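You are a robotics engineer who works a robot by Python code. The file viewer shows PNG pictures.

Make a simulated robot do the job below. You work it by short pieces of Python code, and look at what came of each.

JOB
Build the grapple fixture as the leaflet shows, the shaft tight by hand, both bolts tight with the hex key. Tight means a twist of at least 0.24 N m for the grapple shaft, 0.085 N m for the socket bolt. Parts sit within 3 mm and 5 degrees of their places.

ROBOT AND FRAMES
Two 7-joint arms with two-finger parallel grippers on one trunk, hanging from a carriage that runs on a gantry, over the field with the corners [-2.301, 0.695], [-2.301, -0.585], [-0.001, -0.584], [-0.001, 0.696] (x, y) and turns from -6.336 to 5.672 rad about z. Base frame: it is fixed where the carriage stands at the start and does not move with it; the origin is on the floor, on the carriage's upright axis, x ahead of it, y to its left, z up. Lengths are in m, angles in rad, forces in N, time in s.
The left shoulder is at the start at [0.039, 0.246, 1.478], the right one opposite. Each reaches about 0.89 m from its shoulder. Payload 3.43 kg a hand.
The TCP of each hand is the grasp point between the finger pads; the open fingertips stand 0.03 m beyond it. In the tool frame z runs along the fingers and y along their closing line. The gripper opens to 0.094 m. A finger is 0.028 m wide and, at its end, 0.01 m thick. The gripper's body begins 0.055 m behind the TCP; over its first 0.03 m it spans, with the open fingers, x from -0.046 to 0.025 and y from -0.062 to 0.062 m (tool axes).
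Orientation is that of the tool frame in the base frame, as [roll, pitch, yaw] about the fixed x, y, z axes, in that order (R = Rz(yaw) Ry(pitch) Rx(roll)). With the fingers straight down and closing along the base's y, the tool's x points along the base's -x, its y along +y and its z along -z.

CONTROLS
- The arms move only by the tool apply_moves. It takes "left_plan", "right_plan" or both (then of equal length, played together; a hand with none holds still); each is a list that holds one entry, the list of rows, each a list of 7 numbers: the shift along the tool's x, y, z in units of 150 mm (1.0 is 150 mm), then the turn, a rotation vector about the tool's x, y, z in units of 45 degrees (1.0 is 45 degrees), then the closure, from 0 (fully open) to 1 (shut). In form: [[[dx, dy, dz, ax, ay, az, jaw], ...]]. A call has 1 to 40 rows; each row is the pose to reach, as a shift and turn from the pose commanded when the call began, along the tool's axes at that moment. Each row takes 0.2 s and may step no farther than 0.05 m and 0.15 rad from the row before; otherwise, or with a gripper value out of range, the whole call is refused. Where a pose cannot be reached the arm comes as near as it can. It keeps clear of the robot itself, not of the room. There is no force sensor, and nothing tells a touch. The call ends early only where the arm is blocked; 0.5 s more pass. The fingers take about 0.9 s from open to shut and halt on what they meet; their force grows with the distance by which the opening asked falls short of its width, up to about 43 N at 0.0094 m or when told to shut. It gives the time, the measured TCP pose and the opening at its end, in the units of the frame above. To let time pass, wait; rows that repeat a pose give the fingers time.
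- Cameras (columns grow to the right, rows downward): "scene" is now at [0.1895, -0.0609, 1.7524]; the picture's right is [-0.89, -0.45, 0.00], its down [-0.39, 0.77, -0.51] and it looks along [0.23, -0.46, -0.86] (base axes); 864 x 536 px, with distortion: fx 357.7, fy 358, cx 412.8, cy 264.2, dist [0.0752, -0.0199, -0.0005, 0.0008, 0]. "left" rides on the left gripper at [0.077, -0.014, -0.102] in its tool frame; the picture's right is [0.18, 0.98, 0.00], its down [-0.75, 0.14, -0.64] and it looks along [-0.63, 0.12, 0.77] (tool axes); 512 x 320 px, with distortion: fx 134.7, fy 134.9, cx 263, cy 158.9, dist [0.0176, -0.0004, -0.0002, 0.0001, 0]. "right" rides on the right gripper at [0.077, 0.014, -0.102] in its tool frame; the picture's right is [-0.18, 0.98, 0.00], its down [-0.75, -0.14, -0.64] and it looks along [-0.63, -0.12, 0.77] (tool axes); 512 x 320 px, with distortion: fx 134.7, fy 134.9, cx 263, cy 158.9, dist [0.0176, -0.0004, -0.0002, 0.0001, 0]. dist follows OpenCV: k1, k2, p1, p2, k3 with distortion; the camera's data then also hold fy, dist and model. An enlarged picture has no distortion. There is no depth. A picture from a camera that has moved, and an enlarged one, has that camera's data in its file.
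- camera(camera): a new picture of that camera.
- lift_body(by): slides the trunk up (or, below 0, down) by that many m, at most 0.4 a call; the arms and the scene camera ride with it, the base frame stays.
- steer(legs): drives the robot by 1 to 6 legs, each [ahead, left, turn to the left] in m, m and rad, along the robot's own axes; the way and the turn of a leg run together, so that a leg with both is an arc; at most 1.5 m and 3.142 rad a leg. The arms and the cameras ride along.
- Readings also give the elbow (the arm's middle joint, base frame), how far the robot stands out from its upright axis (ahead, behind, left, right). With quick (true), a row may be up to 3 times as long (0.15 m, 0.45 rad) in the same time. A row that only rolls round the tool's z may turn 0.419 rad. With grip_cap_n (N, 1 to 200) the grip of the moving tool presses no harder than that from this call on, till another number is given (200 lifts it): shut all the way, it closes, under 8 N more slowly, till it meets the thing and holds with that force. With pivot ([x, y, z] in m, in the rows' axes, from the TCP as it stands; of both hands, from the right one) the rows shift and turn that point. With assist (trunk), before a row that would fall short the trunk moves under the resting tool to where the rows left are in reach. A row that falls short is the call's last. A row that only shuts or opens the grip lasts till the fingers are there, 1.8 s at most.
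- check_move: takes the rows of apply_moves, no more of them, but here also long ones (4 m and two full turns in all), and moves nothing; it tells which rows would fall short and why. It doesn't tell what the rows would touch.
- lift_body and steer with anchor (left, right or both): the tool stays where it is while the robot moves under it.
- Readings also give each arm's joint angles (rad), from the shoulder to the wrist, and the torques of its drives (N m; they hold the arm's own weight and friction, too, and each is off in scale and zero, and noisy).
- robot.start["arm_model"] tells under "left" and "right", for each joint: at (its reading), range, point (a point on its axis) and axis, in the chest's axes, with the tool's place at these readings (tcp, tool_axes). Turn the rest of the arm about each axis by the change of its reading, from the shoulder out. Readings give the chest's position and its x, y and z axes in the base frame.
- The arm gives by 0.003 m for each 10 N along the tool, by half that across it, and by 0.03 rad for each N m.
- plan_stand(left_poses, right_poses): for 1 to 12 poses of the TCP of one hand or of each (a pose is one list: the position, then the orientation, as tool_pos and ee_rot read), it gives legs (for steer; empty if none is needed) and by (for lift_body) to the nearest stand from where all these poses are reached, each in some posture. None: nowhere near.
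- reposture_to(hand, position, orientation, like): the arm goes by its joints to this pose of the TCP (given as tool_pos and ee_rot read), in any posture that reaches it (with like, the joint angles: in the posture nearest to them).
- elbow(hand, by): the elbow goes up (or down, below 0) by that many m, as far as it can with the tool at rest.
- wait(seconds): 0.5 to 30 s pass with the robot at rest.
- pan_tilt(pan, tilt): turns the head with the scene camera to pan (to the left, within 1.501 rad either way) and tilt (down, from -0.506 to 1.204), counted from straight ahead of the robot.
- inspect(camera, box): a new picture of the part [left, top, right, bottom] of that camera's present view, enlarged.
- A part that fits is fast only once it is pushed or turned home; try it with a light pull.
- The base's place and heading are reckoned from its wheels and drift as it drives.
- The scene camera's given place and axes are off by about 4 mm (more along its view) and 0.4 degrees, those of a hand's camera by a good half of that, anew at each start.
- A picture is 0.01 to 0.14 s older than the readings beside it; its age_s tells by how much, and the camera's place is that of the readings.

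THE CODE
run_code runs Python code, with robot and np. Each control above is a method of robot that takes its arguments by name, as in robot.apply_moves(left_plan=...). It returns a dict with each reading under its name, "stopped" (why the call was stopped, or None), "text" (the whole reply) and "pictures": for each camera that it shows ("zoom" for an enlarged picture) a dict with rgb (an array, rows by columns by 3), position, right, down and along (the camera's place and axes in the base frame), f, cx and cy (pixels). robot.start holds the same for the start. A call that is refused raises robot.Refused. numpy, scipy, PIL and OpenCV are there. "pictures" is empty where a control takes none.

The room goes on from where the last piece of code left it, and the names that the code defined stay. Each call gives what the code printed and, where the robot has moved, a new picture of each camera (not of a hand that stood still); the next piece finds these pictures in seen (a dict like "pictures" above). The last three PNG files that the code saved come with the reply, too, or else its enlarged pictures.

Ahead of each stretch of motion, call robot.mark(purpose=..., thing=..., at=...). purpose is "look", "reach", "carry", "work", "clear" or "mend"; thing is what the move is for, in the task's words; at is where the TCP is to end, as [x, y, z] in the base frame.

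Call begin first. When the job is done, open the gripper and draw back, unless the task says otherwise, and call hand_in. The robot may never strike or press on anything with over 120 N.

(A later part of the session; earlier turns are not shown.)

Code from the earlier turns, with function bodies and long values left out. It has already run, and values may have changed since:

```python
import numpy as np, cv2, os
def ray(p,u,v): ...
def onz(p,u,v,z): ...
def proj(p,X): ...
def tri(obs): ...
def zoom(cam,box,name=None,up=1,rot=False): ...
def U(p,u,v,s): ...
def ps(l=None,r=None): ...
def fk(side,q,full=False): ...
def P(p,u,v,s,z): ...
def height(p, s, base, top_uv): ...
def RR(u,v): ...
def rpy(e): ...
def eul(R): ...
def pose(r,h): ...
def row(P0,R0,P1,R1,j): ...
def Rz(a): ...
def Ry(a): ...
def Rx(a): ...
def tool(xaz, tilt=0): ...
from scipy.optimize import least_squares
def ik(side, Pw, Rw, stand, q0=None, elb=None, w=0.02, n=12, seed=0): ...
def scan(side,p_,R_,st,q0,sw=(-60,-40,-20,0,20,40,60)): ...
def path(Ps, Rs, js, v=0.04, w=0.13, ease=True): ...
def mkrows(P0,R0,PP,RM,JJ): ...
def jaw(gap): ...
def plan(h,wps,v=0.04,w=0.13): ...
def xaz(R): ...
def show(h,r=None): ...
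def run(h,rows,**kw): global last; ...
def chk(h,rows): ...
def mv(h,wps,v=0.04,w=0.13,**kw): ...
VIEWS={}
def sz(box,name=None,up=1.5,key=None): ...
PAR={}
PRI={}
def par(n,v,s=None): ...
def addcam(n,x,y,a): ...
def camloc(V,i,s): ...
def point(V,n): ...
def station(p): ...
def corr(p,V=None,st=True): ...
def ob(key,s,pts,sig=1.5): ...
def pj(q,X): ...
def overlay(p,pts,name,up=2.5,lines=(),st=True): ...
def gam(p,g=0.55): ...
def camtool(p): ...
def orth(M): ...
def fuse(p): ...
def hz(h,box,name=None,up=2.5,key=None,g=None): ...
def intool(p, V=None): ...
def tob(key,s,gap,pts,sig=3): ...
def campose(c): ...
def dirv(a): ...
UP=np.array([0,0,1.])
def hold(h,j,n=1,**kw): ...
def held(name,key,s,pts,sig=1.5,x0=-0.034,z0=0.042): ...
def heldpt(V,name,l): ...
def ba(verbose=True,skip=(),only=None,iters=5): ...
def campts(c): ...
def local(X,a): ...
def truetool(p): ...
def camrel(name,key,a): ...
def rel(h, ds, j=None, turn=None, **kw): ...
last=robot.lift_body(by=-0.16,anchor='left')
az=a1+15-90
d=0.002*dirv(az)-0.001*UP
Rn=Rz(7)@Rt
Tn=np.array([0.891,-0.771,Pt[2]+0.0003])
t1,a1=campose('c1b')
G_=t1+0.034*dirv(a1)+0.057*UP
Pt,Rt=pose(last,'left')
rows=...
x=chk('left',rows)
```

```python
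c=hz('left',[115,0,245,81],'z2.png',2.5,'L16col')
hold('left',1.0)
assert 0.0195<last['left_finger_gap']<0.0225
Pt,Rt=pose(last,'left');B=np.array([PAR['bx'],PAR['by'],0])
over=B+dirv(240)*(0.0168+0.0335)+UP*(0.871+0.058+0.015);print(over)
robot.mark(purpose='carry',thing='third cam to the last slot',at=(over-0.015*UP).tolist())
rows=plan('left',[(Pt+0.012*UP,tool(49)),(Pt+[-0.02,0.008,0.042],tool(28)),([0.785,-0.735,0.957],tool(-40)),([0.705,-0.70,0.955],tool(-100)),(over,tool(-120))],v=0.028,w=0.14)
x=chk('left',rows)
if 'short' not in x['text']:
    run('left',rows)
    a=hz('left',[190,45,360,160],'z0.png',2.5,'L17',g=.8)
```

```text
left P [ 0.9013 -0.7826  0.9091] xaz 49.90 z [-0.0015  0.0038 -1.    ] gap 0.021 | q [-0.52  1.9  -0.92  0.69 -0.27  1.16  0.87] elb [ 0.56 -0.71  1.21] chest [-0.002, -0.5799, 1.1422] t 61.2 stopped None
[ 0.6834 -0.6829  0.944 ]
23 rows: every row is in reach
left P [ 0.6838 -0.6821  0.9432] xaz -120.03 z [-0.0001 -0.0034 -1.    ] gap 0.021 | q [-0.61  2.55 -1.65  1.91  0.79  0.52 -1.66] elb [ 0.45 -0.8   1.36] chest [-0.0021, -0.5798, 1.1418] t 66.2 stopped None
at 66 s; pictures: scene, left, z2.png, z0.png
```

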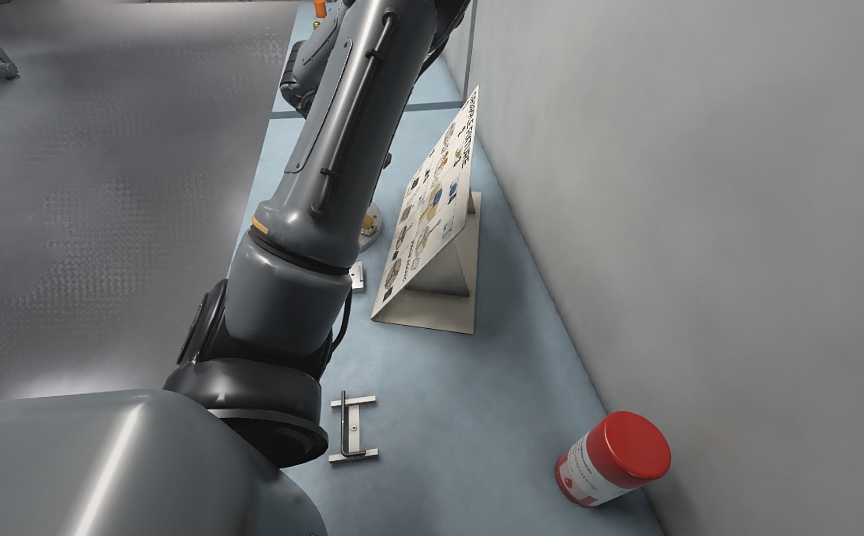

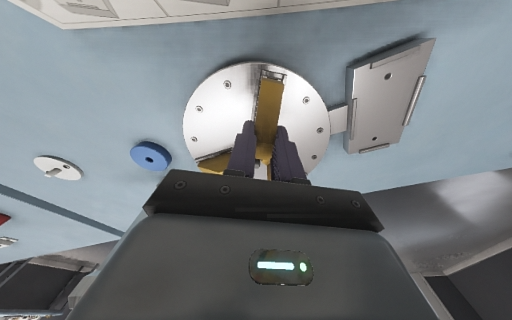

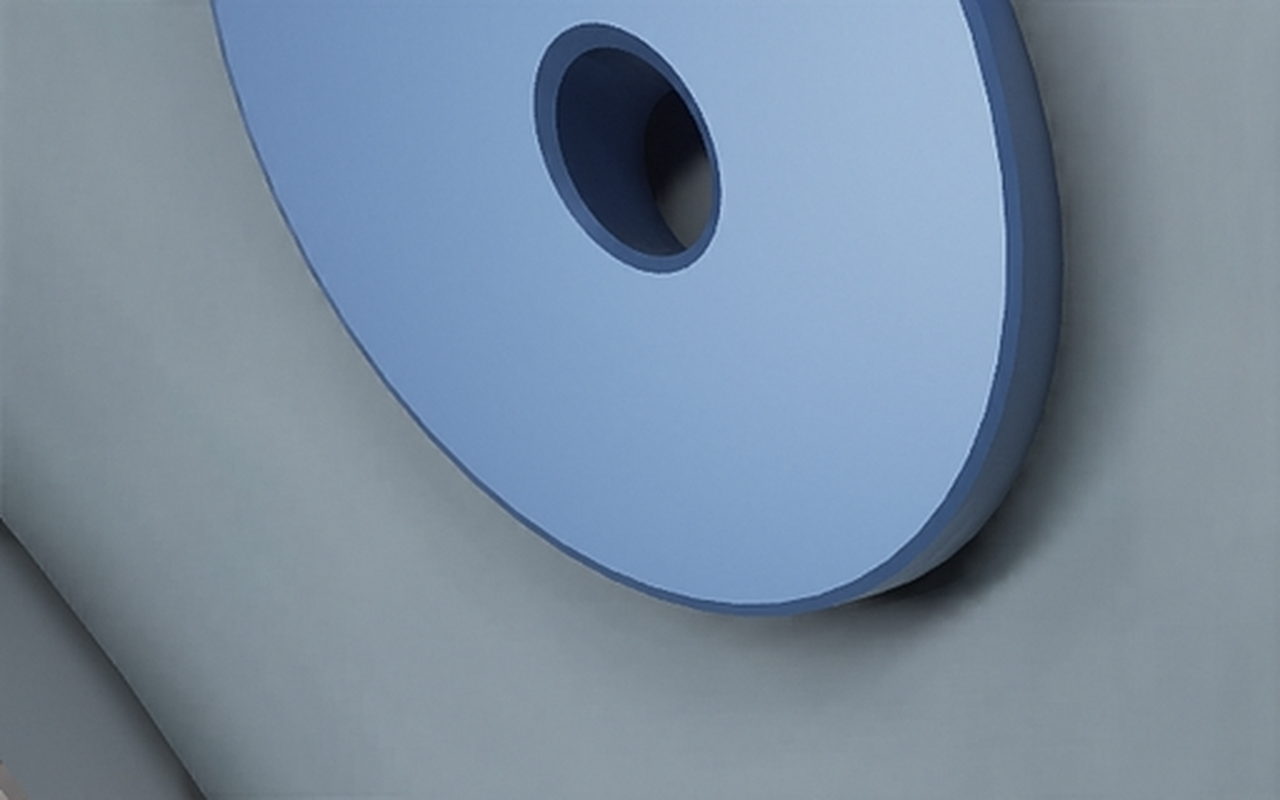

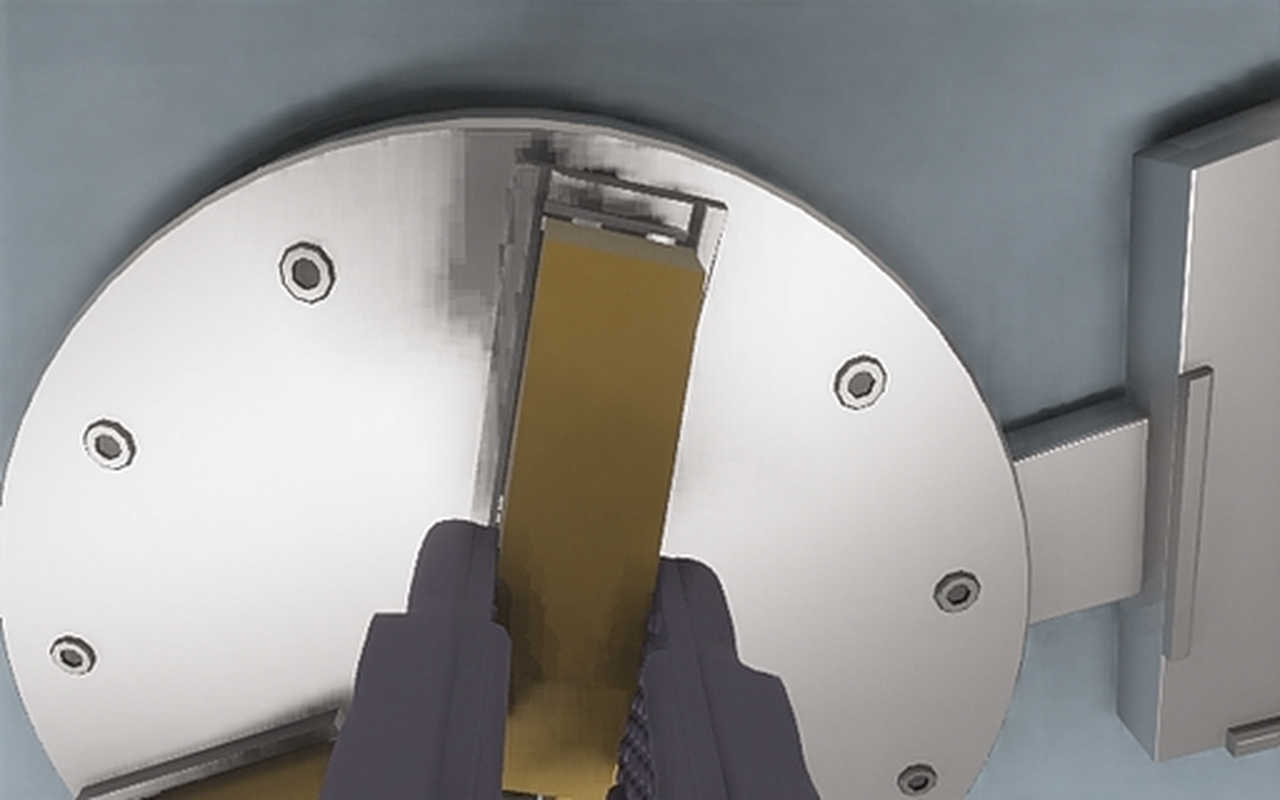

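```python
ob('L17',2.5,{('s',270):(307,273),('s',300):(107,446),('s',330):(71,657),('s',210):(861,383),('s',180):(958,593),('s',150):(919,782)})
held('h1','L17',2.5,{(6,1):(547,218),(6,-1):(692,248),(5,1):(546,238),(5,-1):(705,271)},z0=.058)
PRI['h1z']=(.058,.001)
ba(only=('h1','left','b','z','f'));B=np.array([PAR['bx'],PAR['by'],0]);o=camrel('h1','L17',240)
a=hz('left',[320,25,460,165],'z0.png',2.5,'L17pad',g=.8)
b=hz('left',[110,130,195,183],'z1.png',2.5,'L17col')
```

```text
rms 0.44 worst [('L2cam2', 0.0544, array([-0.3, -1.4])), ('L15', ('c1b', 0, 1), array([-0.3, -1.3])), ('L2base', ('s', 60), array([ 1.2, -0.6])), ('L1far', ('c1', 5, 1), array([ 1.1, -0.2]))]
zt 0.8513(0.5); flat 0.0338(0.1); bx 0.7085(0.2); by -0.6393(0.2); byaw 0.0007(0.9); zs 0.8728(0.4); zstud 0.9115(0.7); left0 -0.0009(0.1); left1 0.0020(0.3); left2 0.0032(0.4); left3 -0.0032(0.9); left4 0.0016(0.7); left5 0.0028(0.8); fd 0.0012(0.1); fz 0.0297(0.3); fw 0.0139(0.1); h1x -0.0326(0.3); h1y 0.0000(0.1); h1z 0.0582(0.8); h1p -0.0076(9.6); h1a -0.0002(2.5); h1r -0.0001(4.6)
toe [ 0.0169 -0.0001  0.8857] end [ 0.0987 -0.0001  0.8852] tool [ 0.6836 -0.682   0.9437] z [-0.0002 -0.0027 -1.    ]
at 66 s; pictures: z0.png, z1.png
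```

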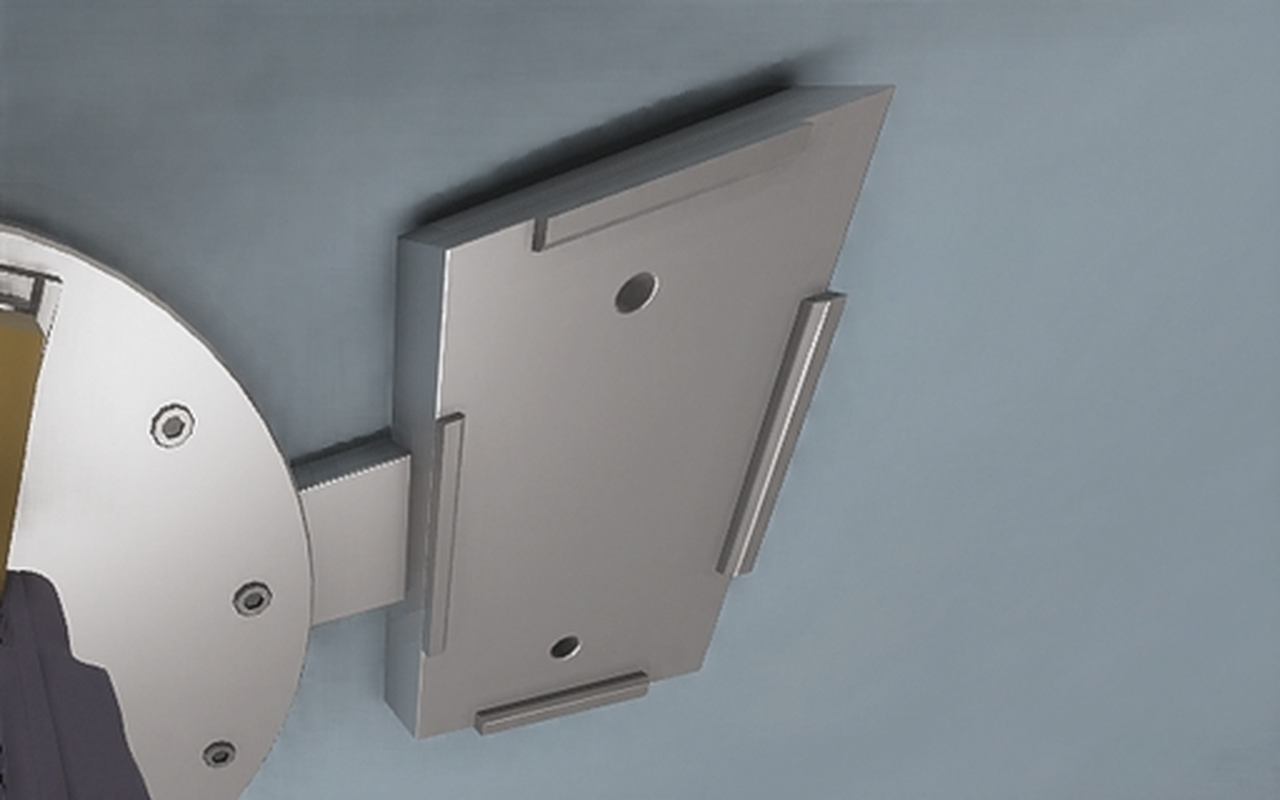

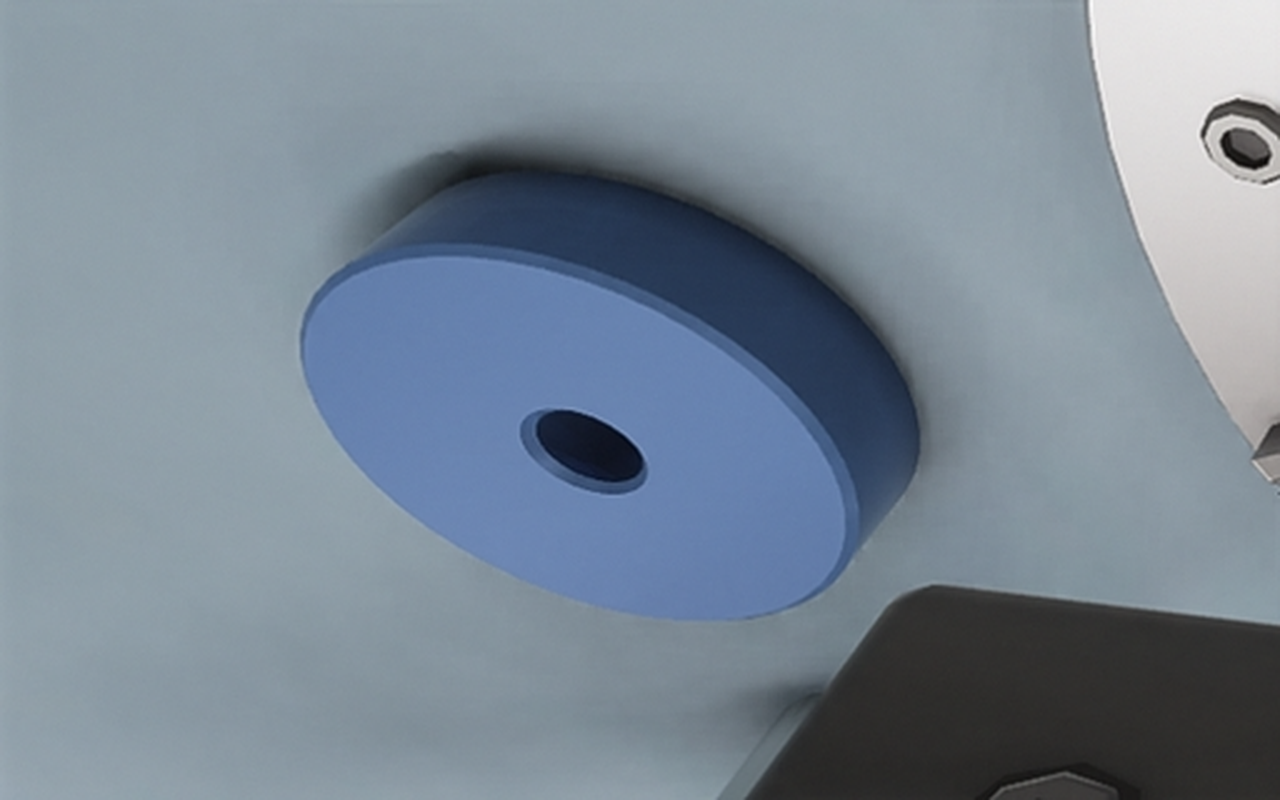

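```python
d=-0.0005*dirv(240)
rel('left',[d-0.003*UP,d-0.007*UP,d-0.0115*UP,d-0.0148*UP])
a=hz('left',[190,45,360,160],'z0.png',2.5,'L18',g=.8)
ob('L17col',2.5,{'col':(584,450)},2);ob('L16col',2.5,{'col':(627,147)},3)
ob('L17pad',2.5,{('s',210):(173,427),('s',180):(254,599),('s',150):(220,755),'holeS':(636,292),'holeN':(565,647),'pSE':(445,250),'pNE':(416,738),'pSW':(894,85),'pNW':(700,669)})
ob('L4pad',2.5,{'holeN':(535,130),'holeS':(452,595),'pNE':(832,201),'pSE':(629,769),'pSW':(215,555)})
ba(only=('col','hole','p'))
cz=PAR['colz'];cc=np.array([PAR['colx'],PAR['coly'],cz])
q=corr(VIEWS['L16col'])
print('top r',[np.linalg.norm(P(q,*uv,2.5,cz)-cc).round(4) for uv in ((1005,250),(750,603),(400,392))],'hole',[np.linalg.norm(P(q,*uv,2.5,cz)-cc).round(4) for uv in ((534,100),(720,190),(595,22),(665,273))],[np.linalg.norm(P(q,*uv,2.5,cz-.001)-cc+[0,0,.001]).round(4) for uv in ((556,115),(713,185),(605,46),(662,256))])
print('outer r',[np.linalg.norm((P(q,*uv,2.5,cz-.001)-cc)[:2]).round(4) for uv in ((1022,250),(750,616),(400,400))])
st_=tri([U(corr(VIEWS['S1far']),221,149,1.5)]+[U(corr(VIEWS['S1far']),221,149,1.5)]) if False else None
qs=corr(VIEWS['S1far'])
sb=P(qs,320,593,1.5,PAR['zt']);print('shaft foot',sb,'top',height(qs,1.5,sb,(221,149)))
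```

```text
left P [ 0.684  -0.6831  0.9296] xaz -119.86 z [ 0.001   0.0029 -1.    ] gap 0.021 | q [-0.64  2.52 -1.62  1.91  0.78  0.49 -1.66] elb [ 0.46 -0.8   1.35] chest [-0.0035, -0.5802, 1.1413] t 67.2 stopped None
rms 0.43 worst [('L2cam2', 0.0544, array([-0.4, -1.4])), ('L15', ('c1b', 0, 1), array([-0.4, -1.3])), ('L2base', ('s', 60), array([ 1.2, -0.7])), ('L1far', ('c1', 5, 1), array([ 1.1, -0.2]))]
colx 0.8918(0.3); coly -0.6757(0.2); colz 0.8669(0.5); holeSx 0.5390(0.4); holeSy -0.6814(0.3); holeSz 0.8710(0.6); holeNx 0.5390(0.4); holeNy -0.5977(0.3); holeNz 0.8711(0.6); pSEx 0.5738(0.3); pSEy -0.7008(0.3); pSEz 0.8705(0.6); pNEx 0.5735(0.3); pNEy -0.5780(0.3); pNEz 0.8704(0.7); pSWx 0.5048(0.4); pSWy -0.7011(0.3); pSWz 0.8711(0.6); pNWx 0.5042(159.9); pNWy -0.5779(180.1); pNWz 0.8707(178.9)
top r [np.float64(0.0269), np.float64(0.0271), np.float64(0.0268)] hole [np.float64(0.0062), np.float64(0.0064), np.float64(0.0062), np.float64(0.0066)] [np.float64(0.0052), np.float64(0.0055), np.float64(0.0052), np.float64(0.0055)]
outer r [np.float64(0.028), np.float64(0.0281), np.float64(0.0278)]
shaft foot [ 0.9215 -0.6099  0.8511] top [ 0.9216 -0.6102  1.0298]
at 67 s; pictures: scene, left, z0.png
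```

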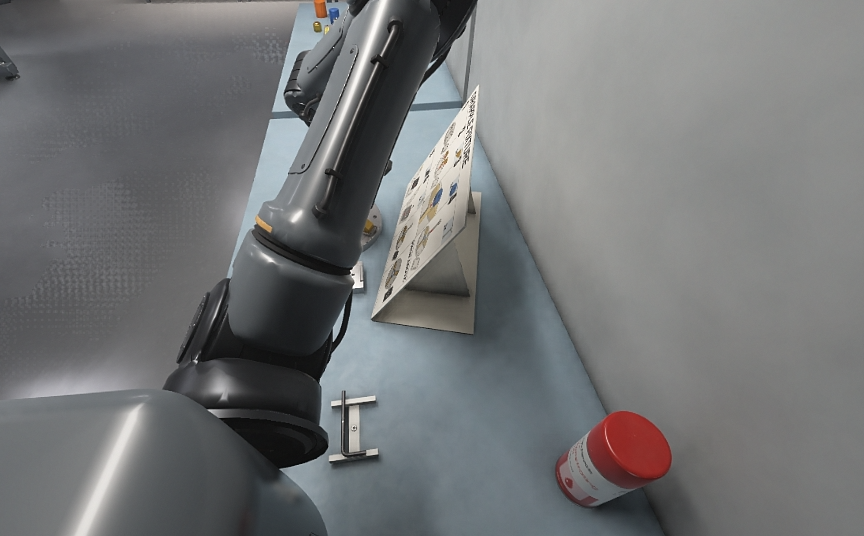

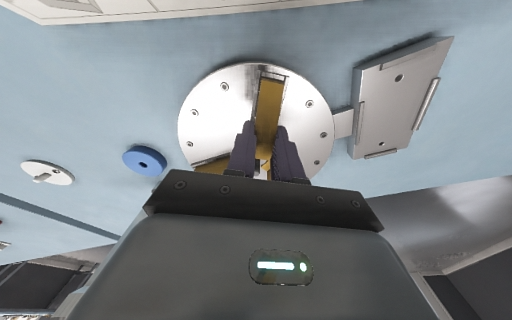

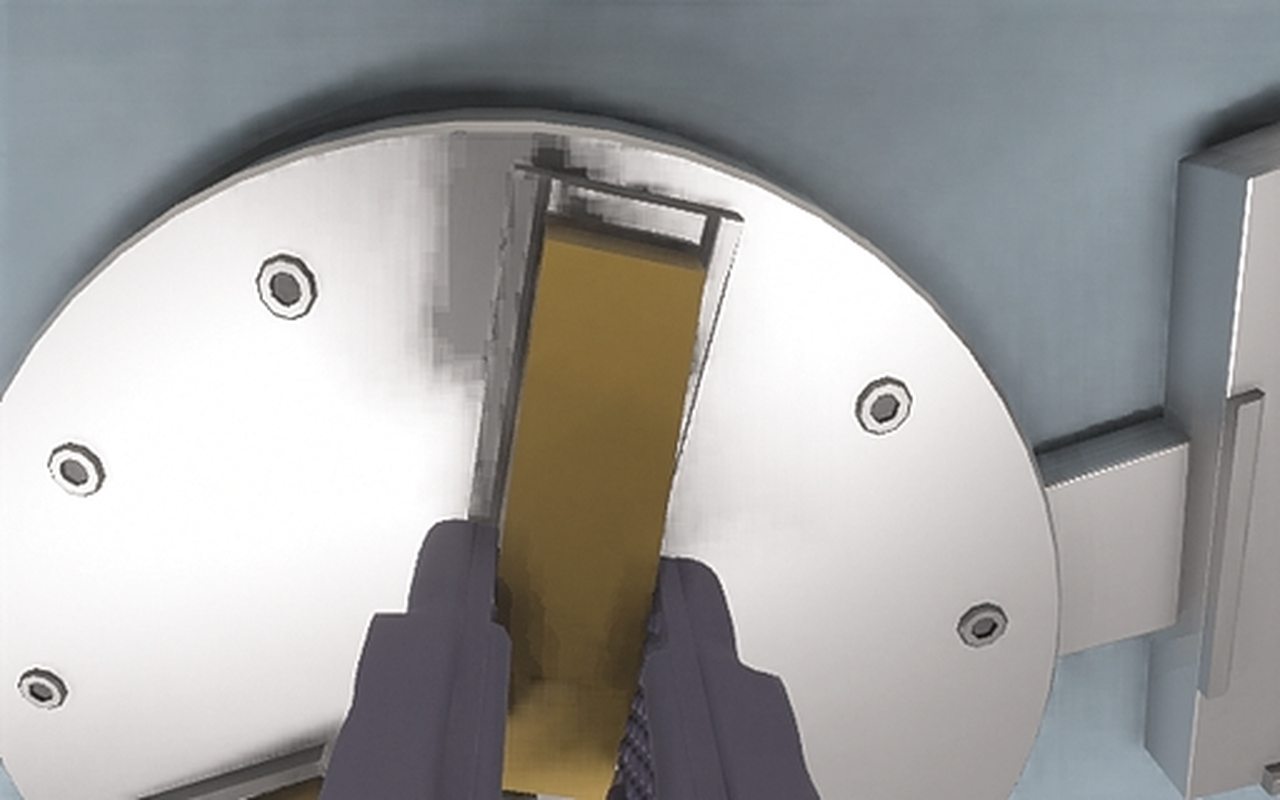

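```python
Pt,Rt=pose(last,'left')
robot.mark(purpose='clear',thing='cam in the last slot',at=(Pt+0.14*UP).tolist())
hold('left',jaw(.046))
last=robot.lift_body(by=0.14);show('left')
a=hz('left',[195,40,335,128],'z0.png',2.5,'L19',g=.8)
G_=np.array([PAR['colx'],PAR['coly'],PAR['zt']+0.033])+0.0108*dirv(-120);print(G_)
robot.mark(purpose='reach',thing='collar',at=G_.tolist())
rows=plan('left',[(G_+[-0.05,-0.008,0.10],tool(-120),jaw(.076)),(G_+0.04*UP,tool(-120))],v=0.035)
x=chk('left',rows)
if 'short' not in x['text']:
    run('left',rows)
    a=hz('left',[180,70,350,176],'z1.png',2.5,'L20',g=.8)
    b=sz([290,130,400,230],'z2.png',1.5,'S20')
```

```text
left P [ 0.6834 -0.6829  0.929 ] xaz -120.38 z [ 0.0014 -0.0066 -1.    ] gap 0.0462 | q [-0.64  2.52 -1.63  1.91  0.79  0.49 -1.67] elb [ 0.45 -0.8   1.35] chest [-0.0034, -0.5804, 1.1413] t 68.1 stopped None
left P [ 0.6834 -0.6834  1.0691] xaz -120.38 z [ 0.0014 -0.0066 -1.    ] gap 0.0462 | q [-0.64  2.52 -1.63  1.91  0.79  0.49 -1.67] elb [ 0.45 -0.8   1.49] chest [-0.002, -0.5809, 1.2813] t 70.3 stopped None
[ 0.8864 -0.685   0.8841]
9 rows: every row is in reach
left P [ 0.8859 -0.6822  0.9222] xaz -119.86 z [-0.0057  0.0033 -1.    ] gap 0.0762 | q [-0.64  1.71 -1.23  0.72  0.51  0.91 -1.58] elb [ 0.58 -0.67  1.29] chest [-0.0019, -0.581, 1.2814] t 72.6 stopped None
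at 73 s; pictures: scene, right, left, z0.png, z1.png, z2.png
```

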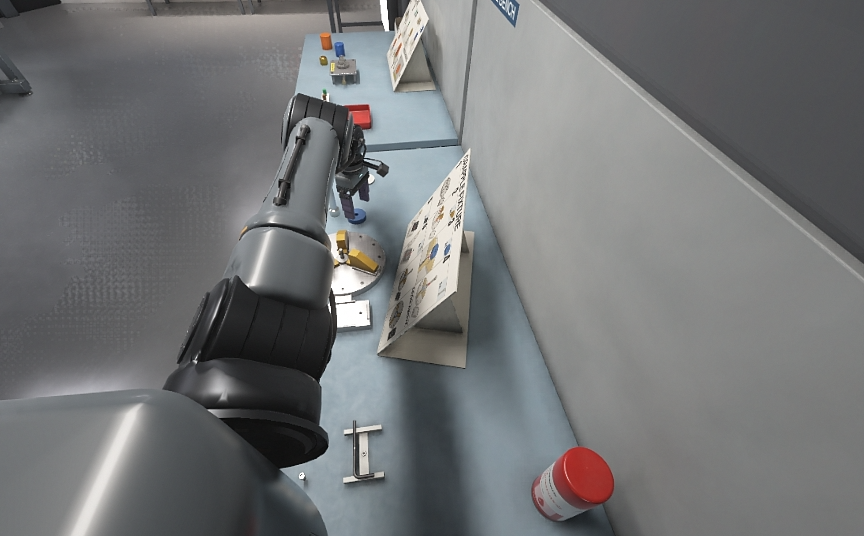

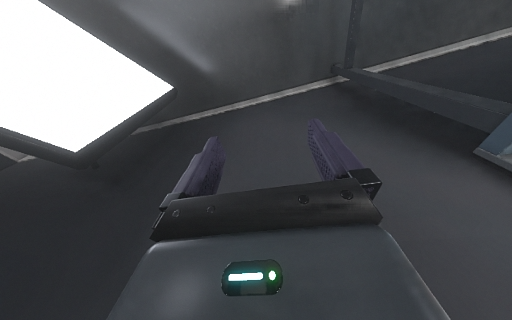

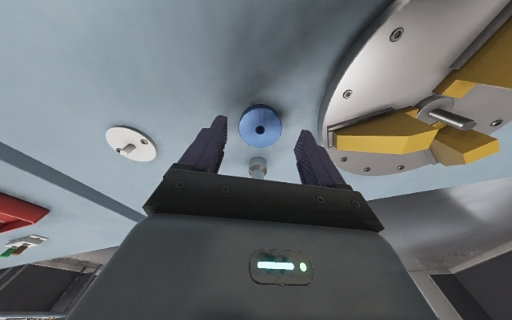

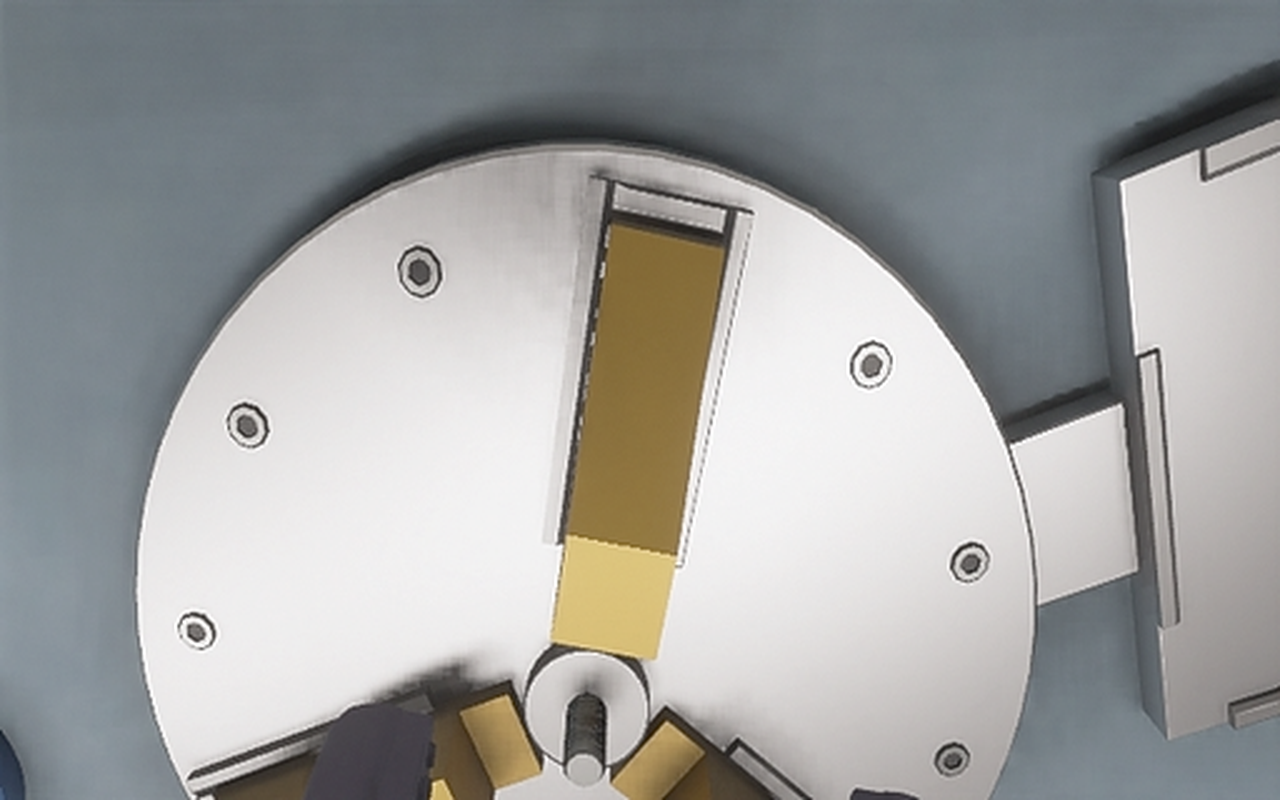

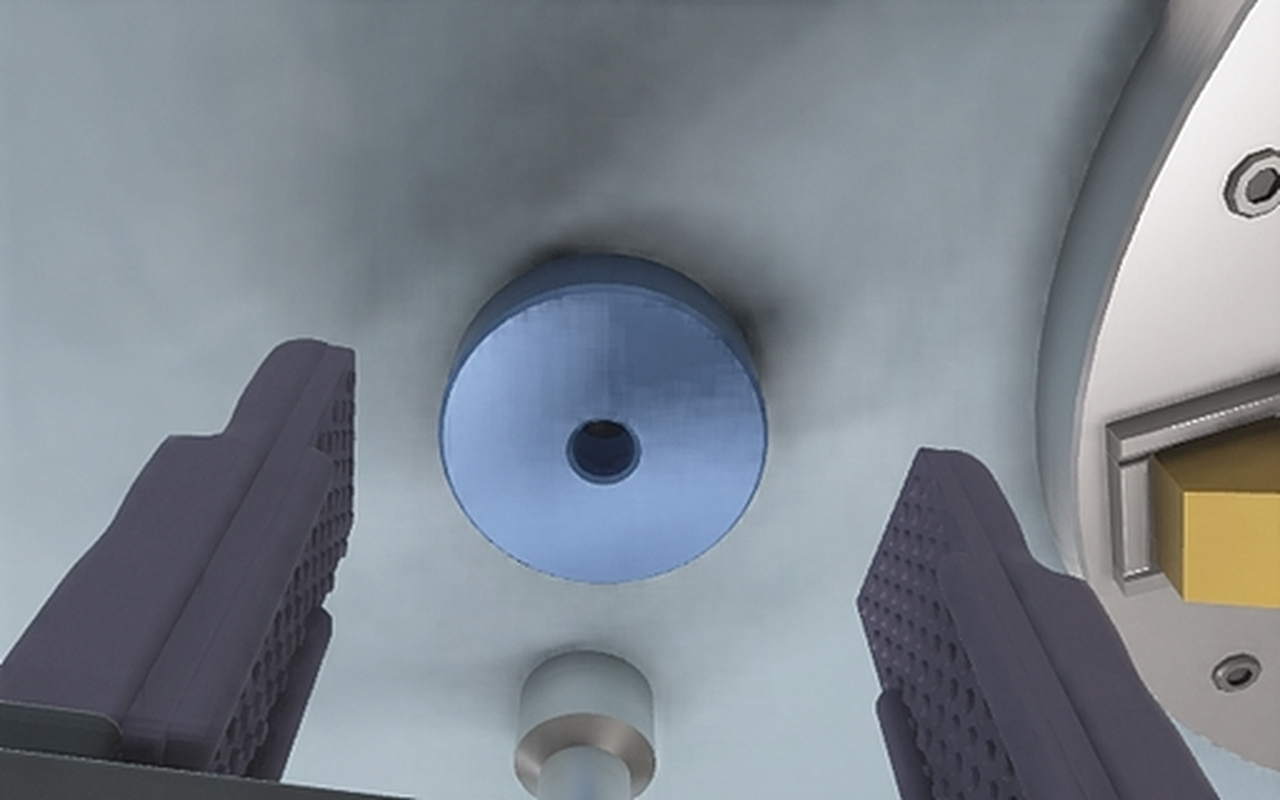

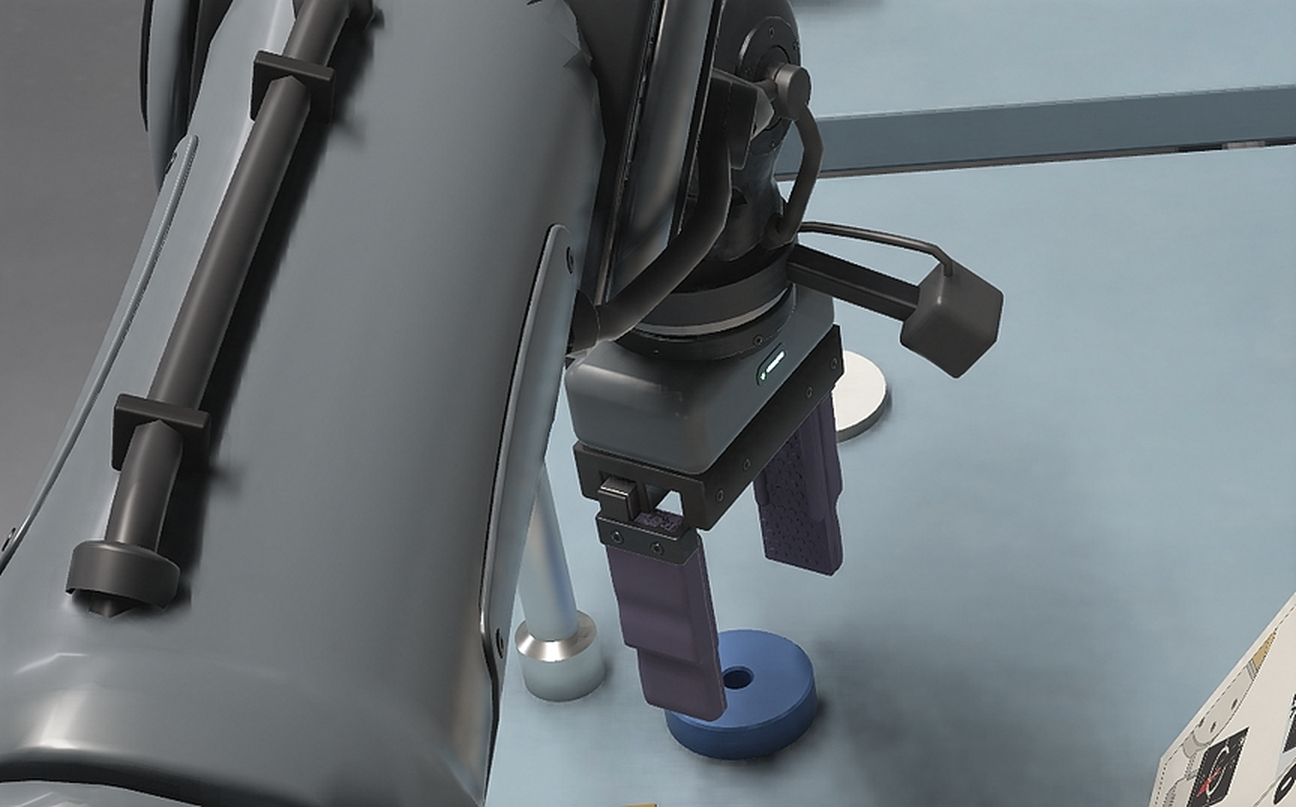

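```python
ob('L20',2.5,{'col':(603.5,451.5),('s',330):(1262,184),('s',30):(1238,675)})
ob('L19',2.5,{('s',270):(419,272),('s',300):(246,426),('s',330):(195,632),('s',210):(871,366),('s',180):(971,563),('s',150):(953,761),'stud':(585,768),'pSE':(1120,181),'pNE':(1168,738)})
ba(only=('col','zstud','b'))
Pt,Rt=truetool(VIEWS['L20']);cc=point(PAR,'col');print('collar in tool',Rt.T@(cc-Pt),Pt)
G_=np.array([cc[0],cc[1],PAR['zt']+0.033])+0.0108*dirv(-120);d=G_-Pt;print(d)
rel('left',[d*[1,1,.3],d*[1,1,.7],d*[1,1,.93],d],turn=[tool(-120)@pose(last,'left')[1].T]*4)
a=hz('left',[180,90,350,196],'z1.png',2.5,'L21',g=.8)
```

```text
rms 0.43 worst [('L2cam2', 0.0544, array([-0.4, -1.4])), ('L15', ('c1b', 0, 1), array([-0.4, -1.4])), ('L2base', ('s', 60), array([ 1.2, -0.6])), ('L1far', ('c1', 5, 1), array([ 1.1, -0.2]))]
bx 0.7087(0.1); by -0.6394(0.1); byaw 0.0010(0.8); zstud 0.9111(0.6); colx 0.8919(0.2); coly -0.6759(0.2); colz 0.8666(0.4)
collar in tool [-0.0089 -0.0024  0.056 ] [ 0.8857 -0.6826  0.9226]
[ 0.0008 -0.0026 -0.0388]
left P [ 0.8877 -0.6861  0.8856] xaz -119.98 z [ 0.0042  0.0022 -1.    ] gap 0.0762 | q [-0.81  1.64 -0.87  0.69  0.19  0.91 -1.85] elb [ 0.58 -0.66  1.27] chest [-0.002, -0.581, 1.2814] t 73.7 stopped None
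at 74 s; pictures: scene, left, z1.png
```

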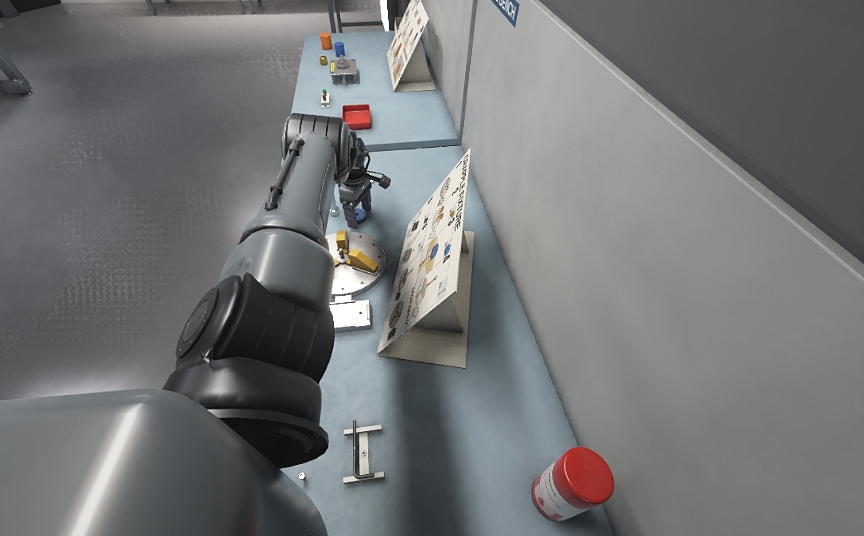

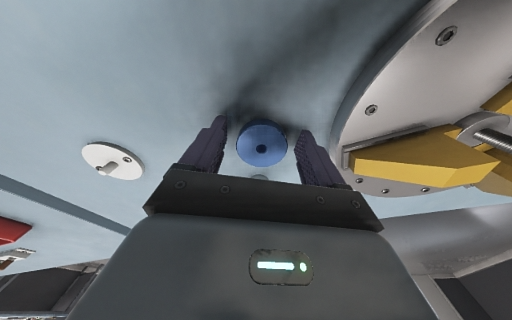

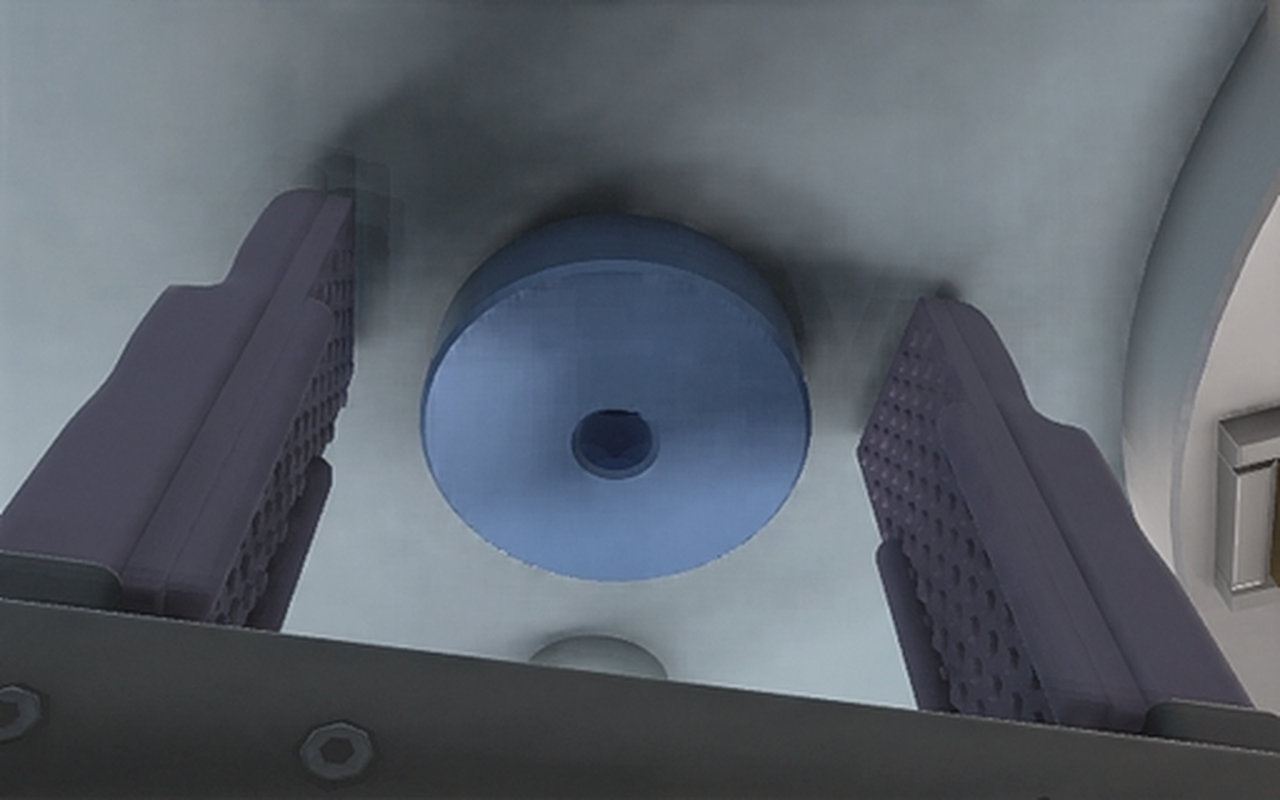

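```python
def edgepts(p,q,curve,normals_len=4,pol=0,sm=0.8,ch=None):
    # subpixel strongest edges along a projected model curve
    im=p['rgb'].astype(np.float32);im=cv2.GaussianBlur(im,(0,0),sm)
    uv=pj(q,curve);tg=np.gradient(uv,axis=0);tg/=np.linalg.norm(tg,axis=1)[:,None];nr=np.stack([tg[:,1],-tg[:,0]],1)
    ts=np.arange(-normals_len,normals_len+.01,.25);X=uv[:,None,:]+ts[None,:,None]*nr[:,None,:]
    S=cv2.remap(im,X[...,0].astype(np.float32),X[...,1].astype(np.float32),cv2.INTER_CUBIC)
    g=np.gradient(S,axis=1);g=np.linalg.norm(g,axis=2) if pol==0 else pol*g.mean(2)
    i=np.clip(g.argmax(1),1,len(ts)-2);r=np.arange(len(uv));a_,b_,c_=g[r,i-1],g[r,i],g[r,i+1];o=np.clip(.5*(a_-c_)/(a_-2*b_+c_-1e-9),-1,1)
    return uv+(ts[i]+o*.25)[:,None]*nr,b_
def circ(c,r,a0=0,a1=360,n=60):
    t=np.radians(np.linspace(a0,a1,n));return np.array(c)+r*np.stack([np.cos(t),np.sin(t),0*t],1)
def back(q,uv,z):
    return np.array([onz(q,u,v,z) for u,v in np.atleast_2d(uv)])
def fitc(X,r=None):
    f=lambda x:np.linalg.norm(X[:,:2]-x[:2],axis=1)-(x[2] if r is None else r)
    s=least_squares(f,np.r_[X[:,:2].mean(0),r or .01],loss='soft_l1',f_scale=1e-4,x_scale=1e-3);return s.x,np.median(np.abs(s.fun))
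Pt,Rt=truetool(VIEWS['L21']);qt=intool(VIEWS['L21']);zc=Pt[2]-PAR['colz']
c0=P(qt,615,444,2.5,zc);print(c0)
uv,w=edgepts(VIEWS['L21'],qt,circ(c0+[0,0,.001],.028,100,260),3);print(fitc(back(qt,uv,zc+.001)))
hold('left',1.0)
a=hz('left',[180,90,350,196],'z1.png',2.5,'L22',g=.8)
```

```text
[-0.011   0.0002  0.0187]
(array([-0.0109,  0.0002,  0.0281]), np.float64(6.39653234439947e-05))
left P [ 0.8879 -0.6863  0.8857] xaz -119.98 z [ 0.006   0.0012 -1.    ] gap 0.0551 | q [-0.81  1.64 -0.87  0.7   0.19  0.91 -1.85] elb [ 0.58 -0.66  1.27] chest [-0.002, -0.581, 1.2814] t 75.1 stopped None
at 75 s; pictures: scene, left, z1.png
```

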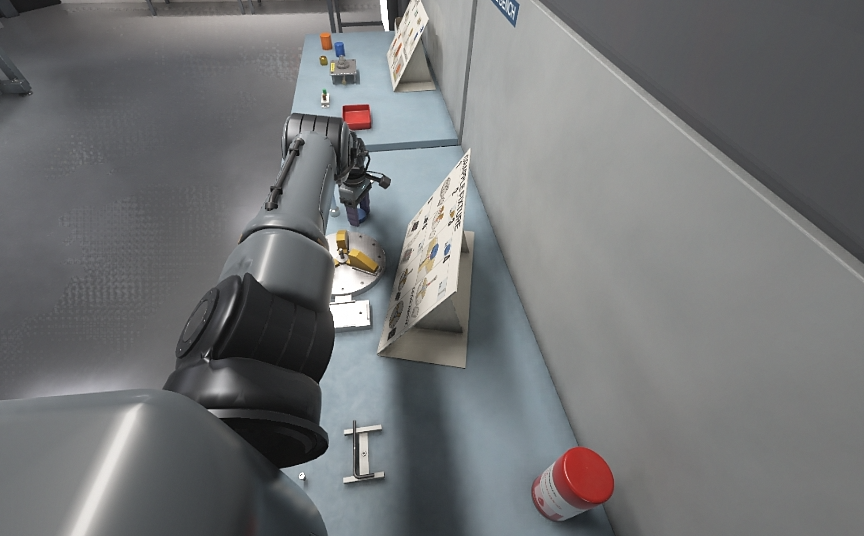

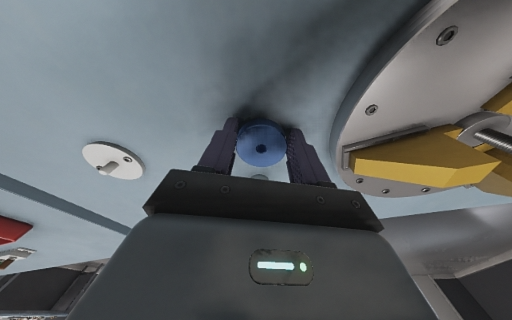

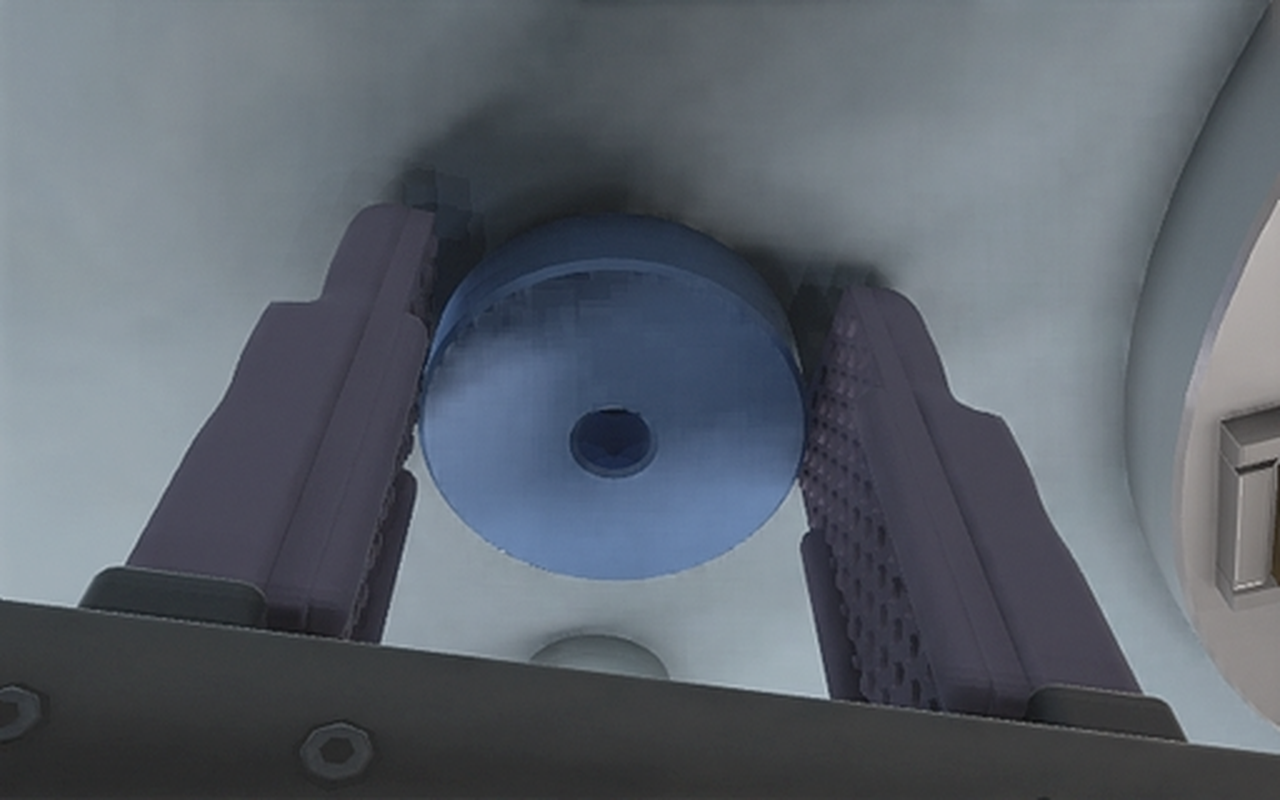

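```python
Pt,Rt=pose(last,'left');B=np.array([PAR['bx'],PAR['by'],0])
over=B+0.0108*dirv(-120)+0.957*UP
robot.mark(purpose='carry',thing='collar onto the stud',at=(B+0.0108*dirv(-120)+0.915*UP).tolist())
rows=plan('left',[(Pt+0.012*UP,tool(-120)),(Pt+[-0.02,-0.003,0.062],tool(-120)),([0.78,-0.668,0.97],tool(-120)),(over+[0.008,-0.002,0.007],tool(-120)),(over,tool(-120))],v=0.028)
x=chk('left',rows)
if 'short' not in x['text']:
    run('left',rows)
    a=hz('left',[175,70,355,182],'z0.png',2.5,'L23',g=.8)
    b=sz([300,220,400,300],'z1.png',1.5,'S23')
```

```text
10 rows: every row is in reach
left P [ 0.7004 -0.6482  0.9561] xaz -119.98 z [-0.0041  0.0001 -1.    ] gap 0.0551 | q [-0.74  2.24 -1.48  1.78  0.71  0.32 -1.71] elb [ 0.52 -0.77  1.42] chest [-0.0021, -0.581, 1.2813] t 77.5 stopped None
at 78 s; pictures: scene, left, z0.png, z1.png
```

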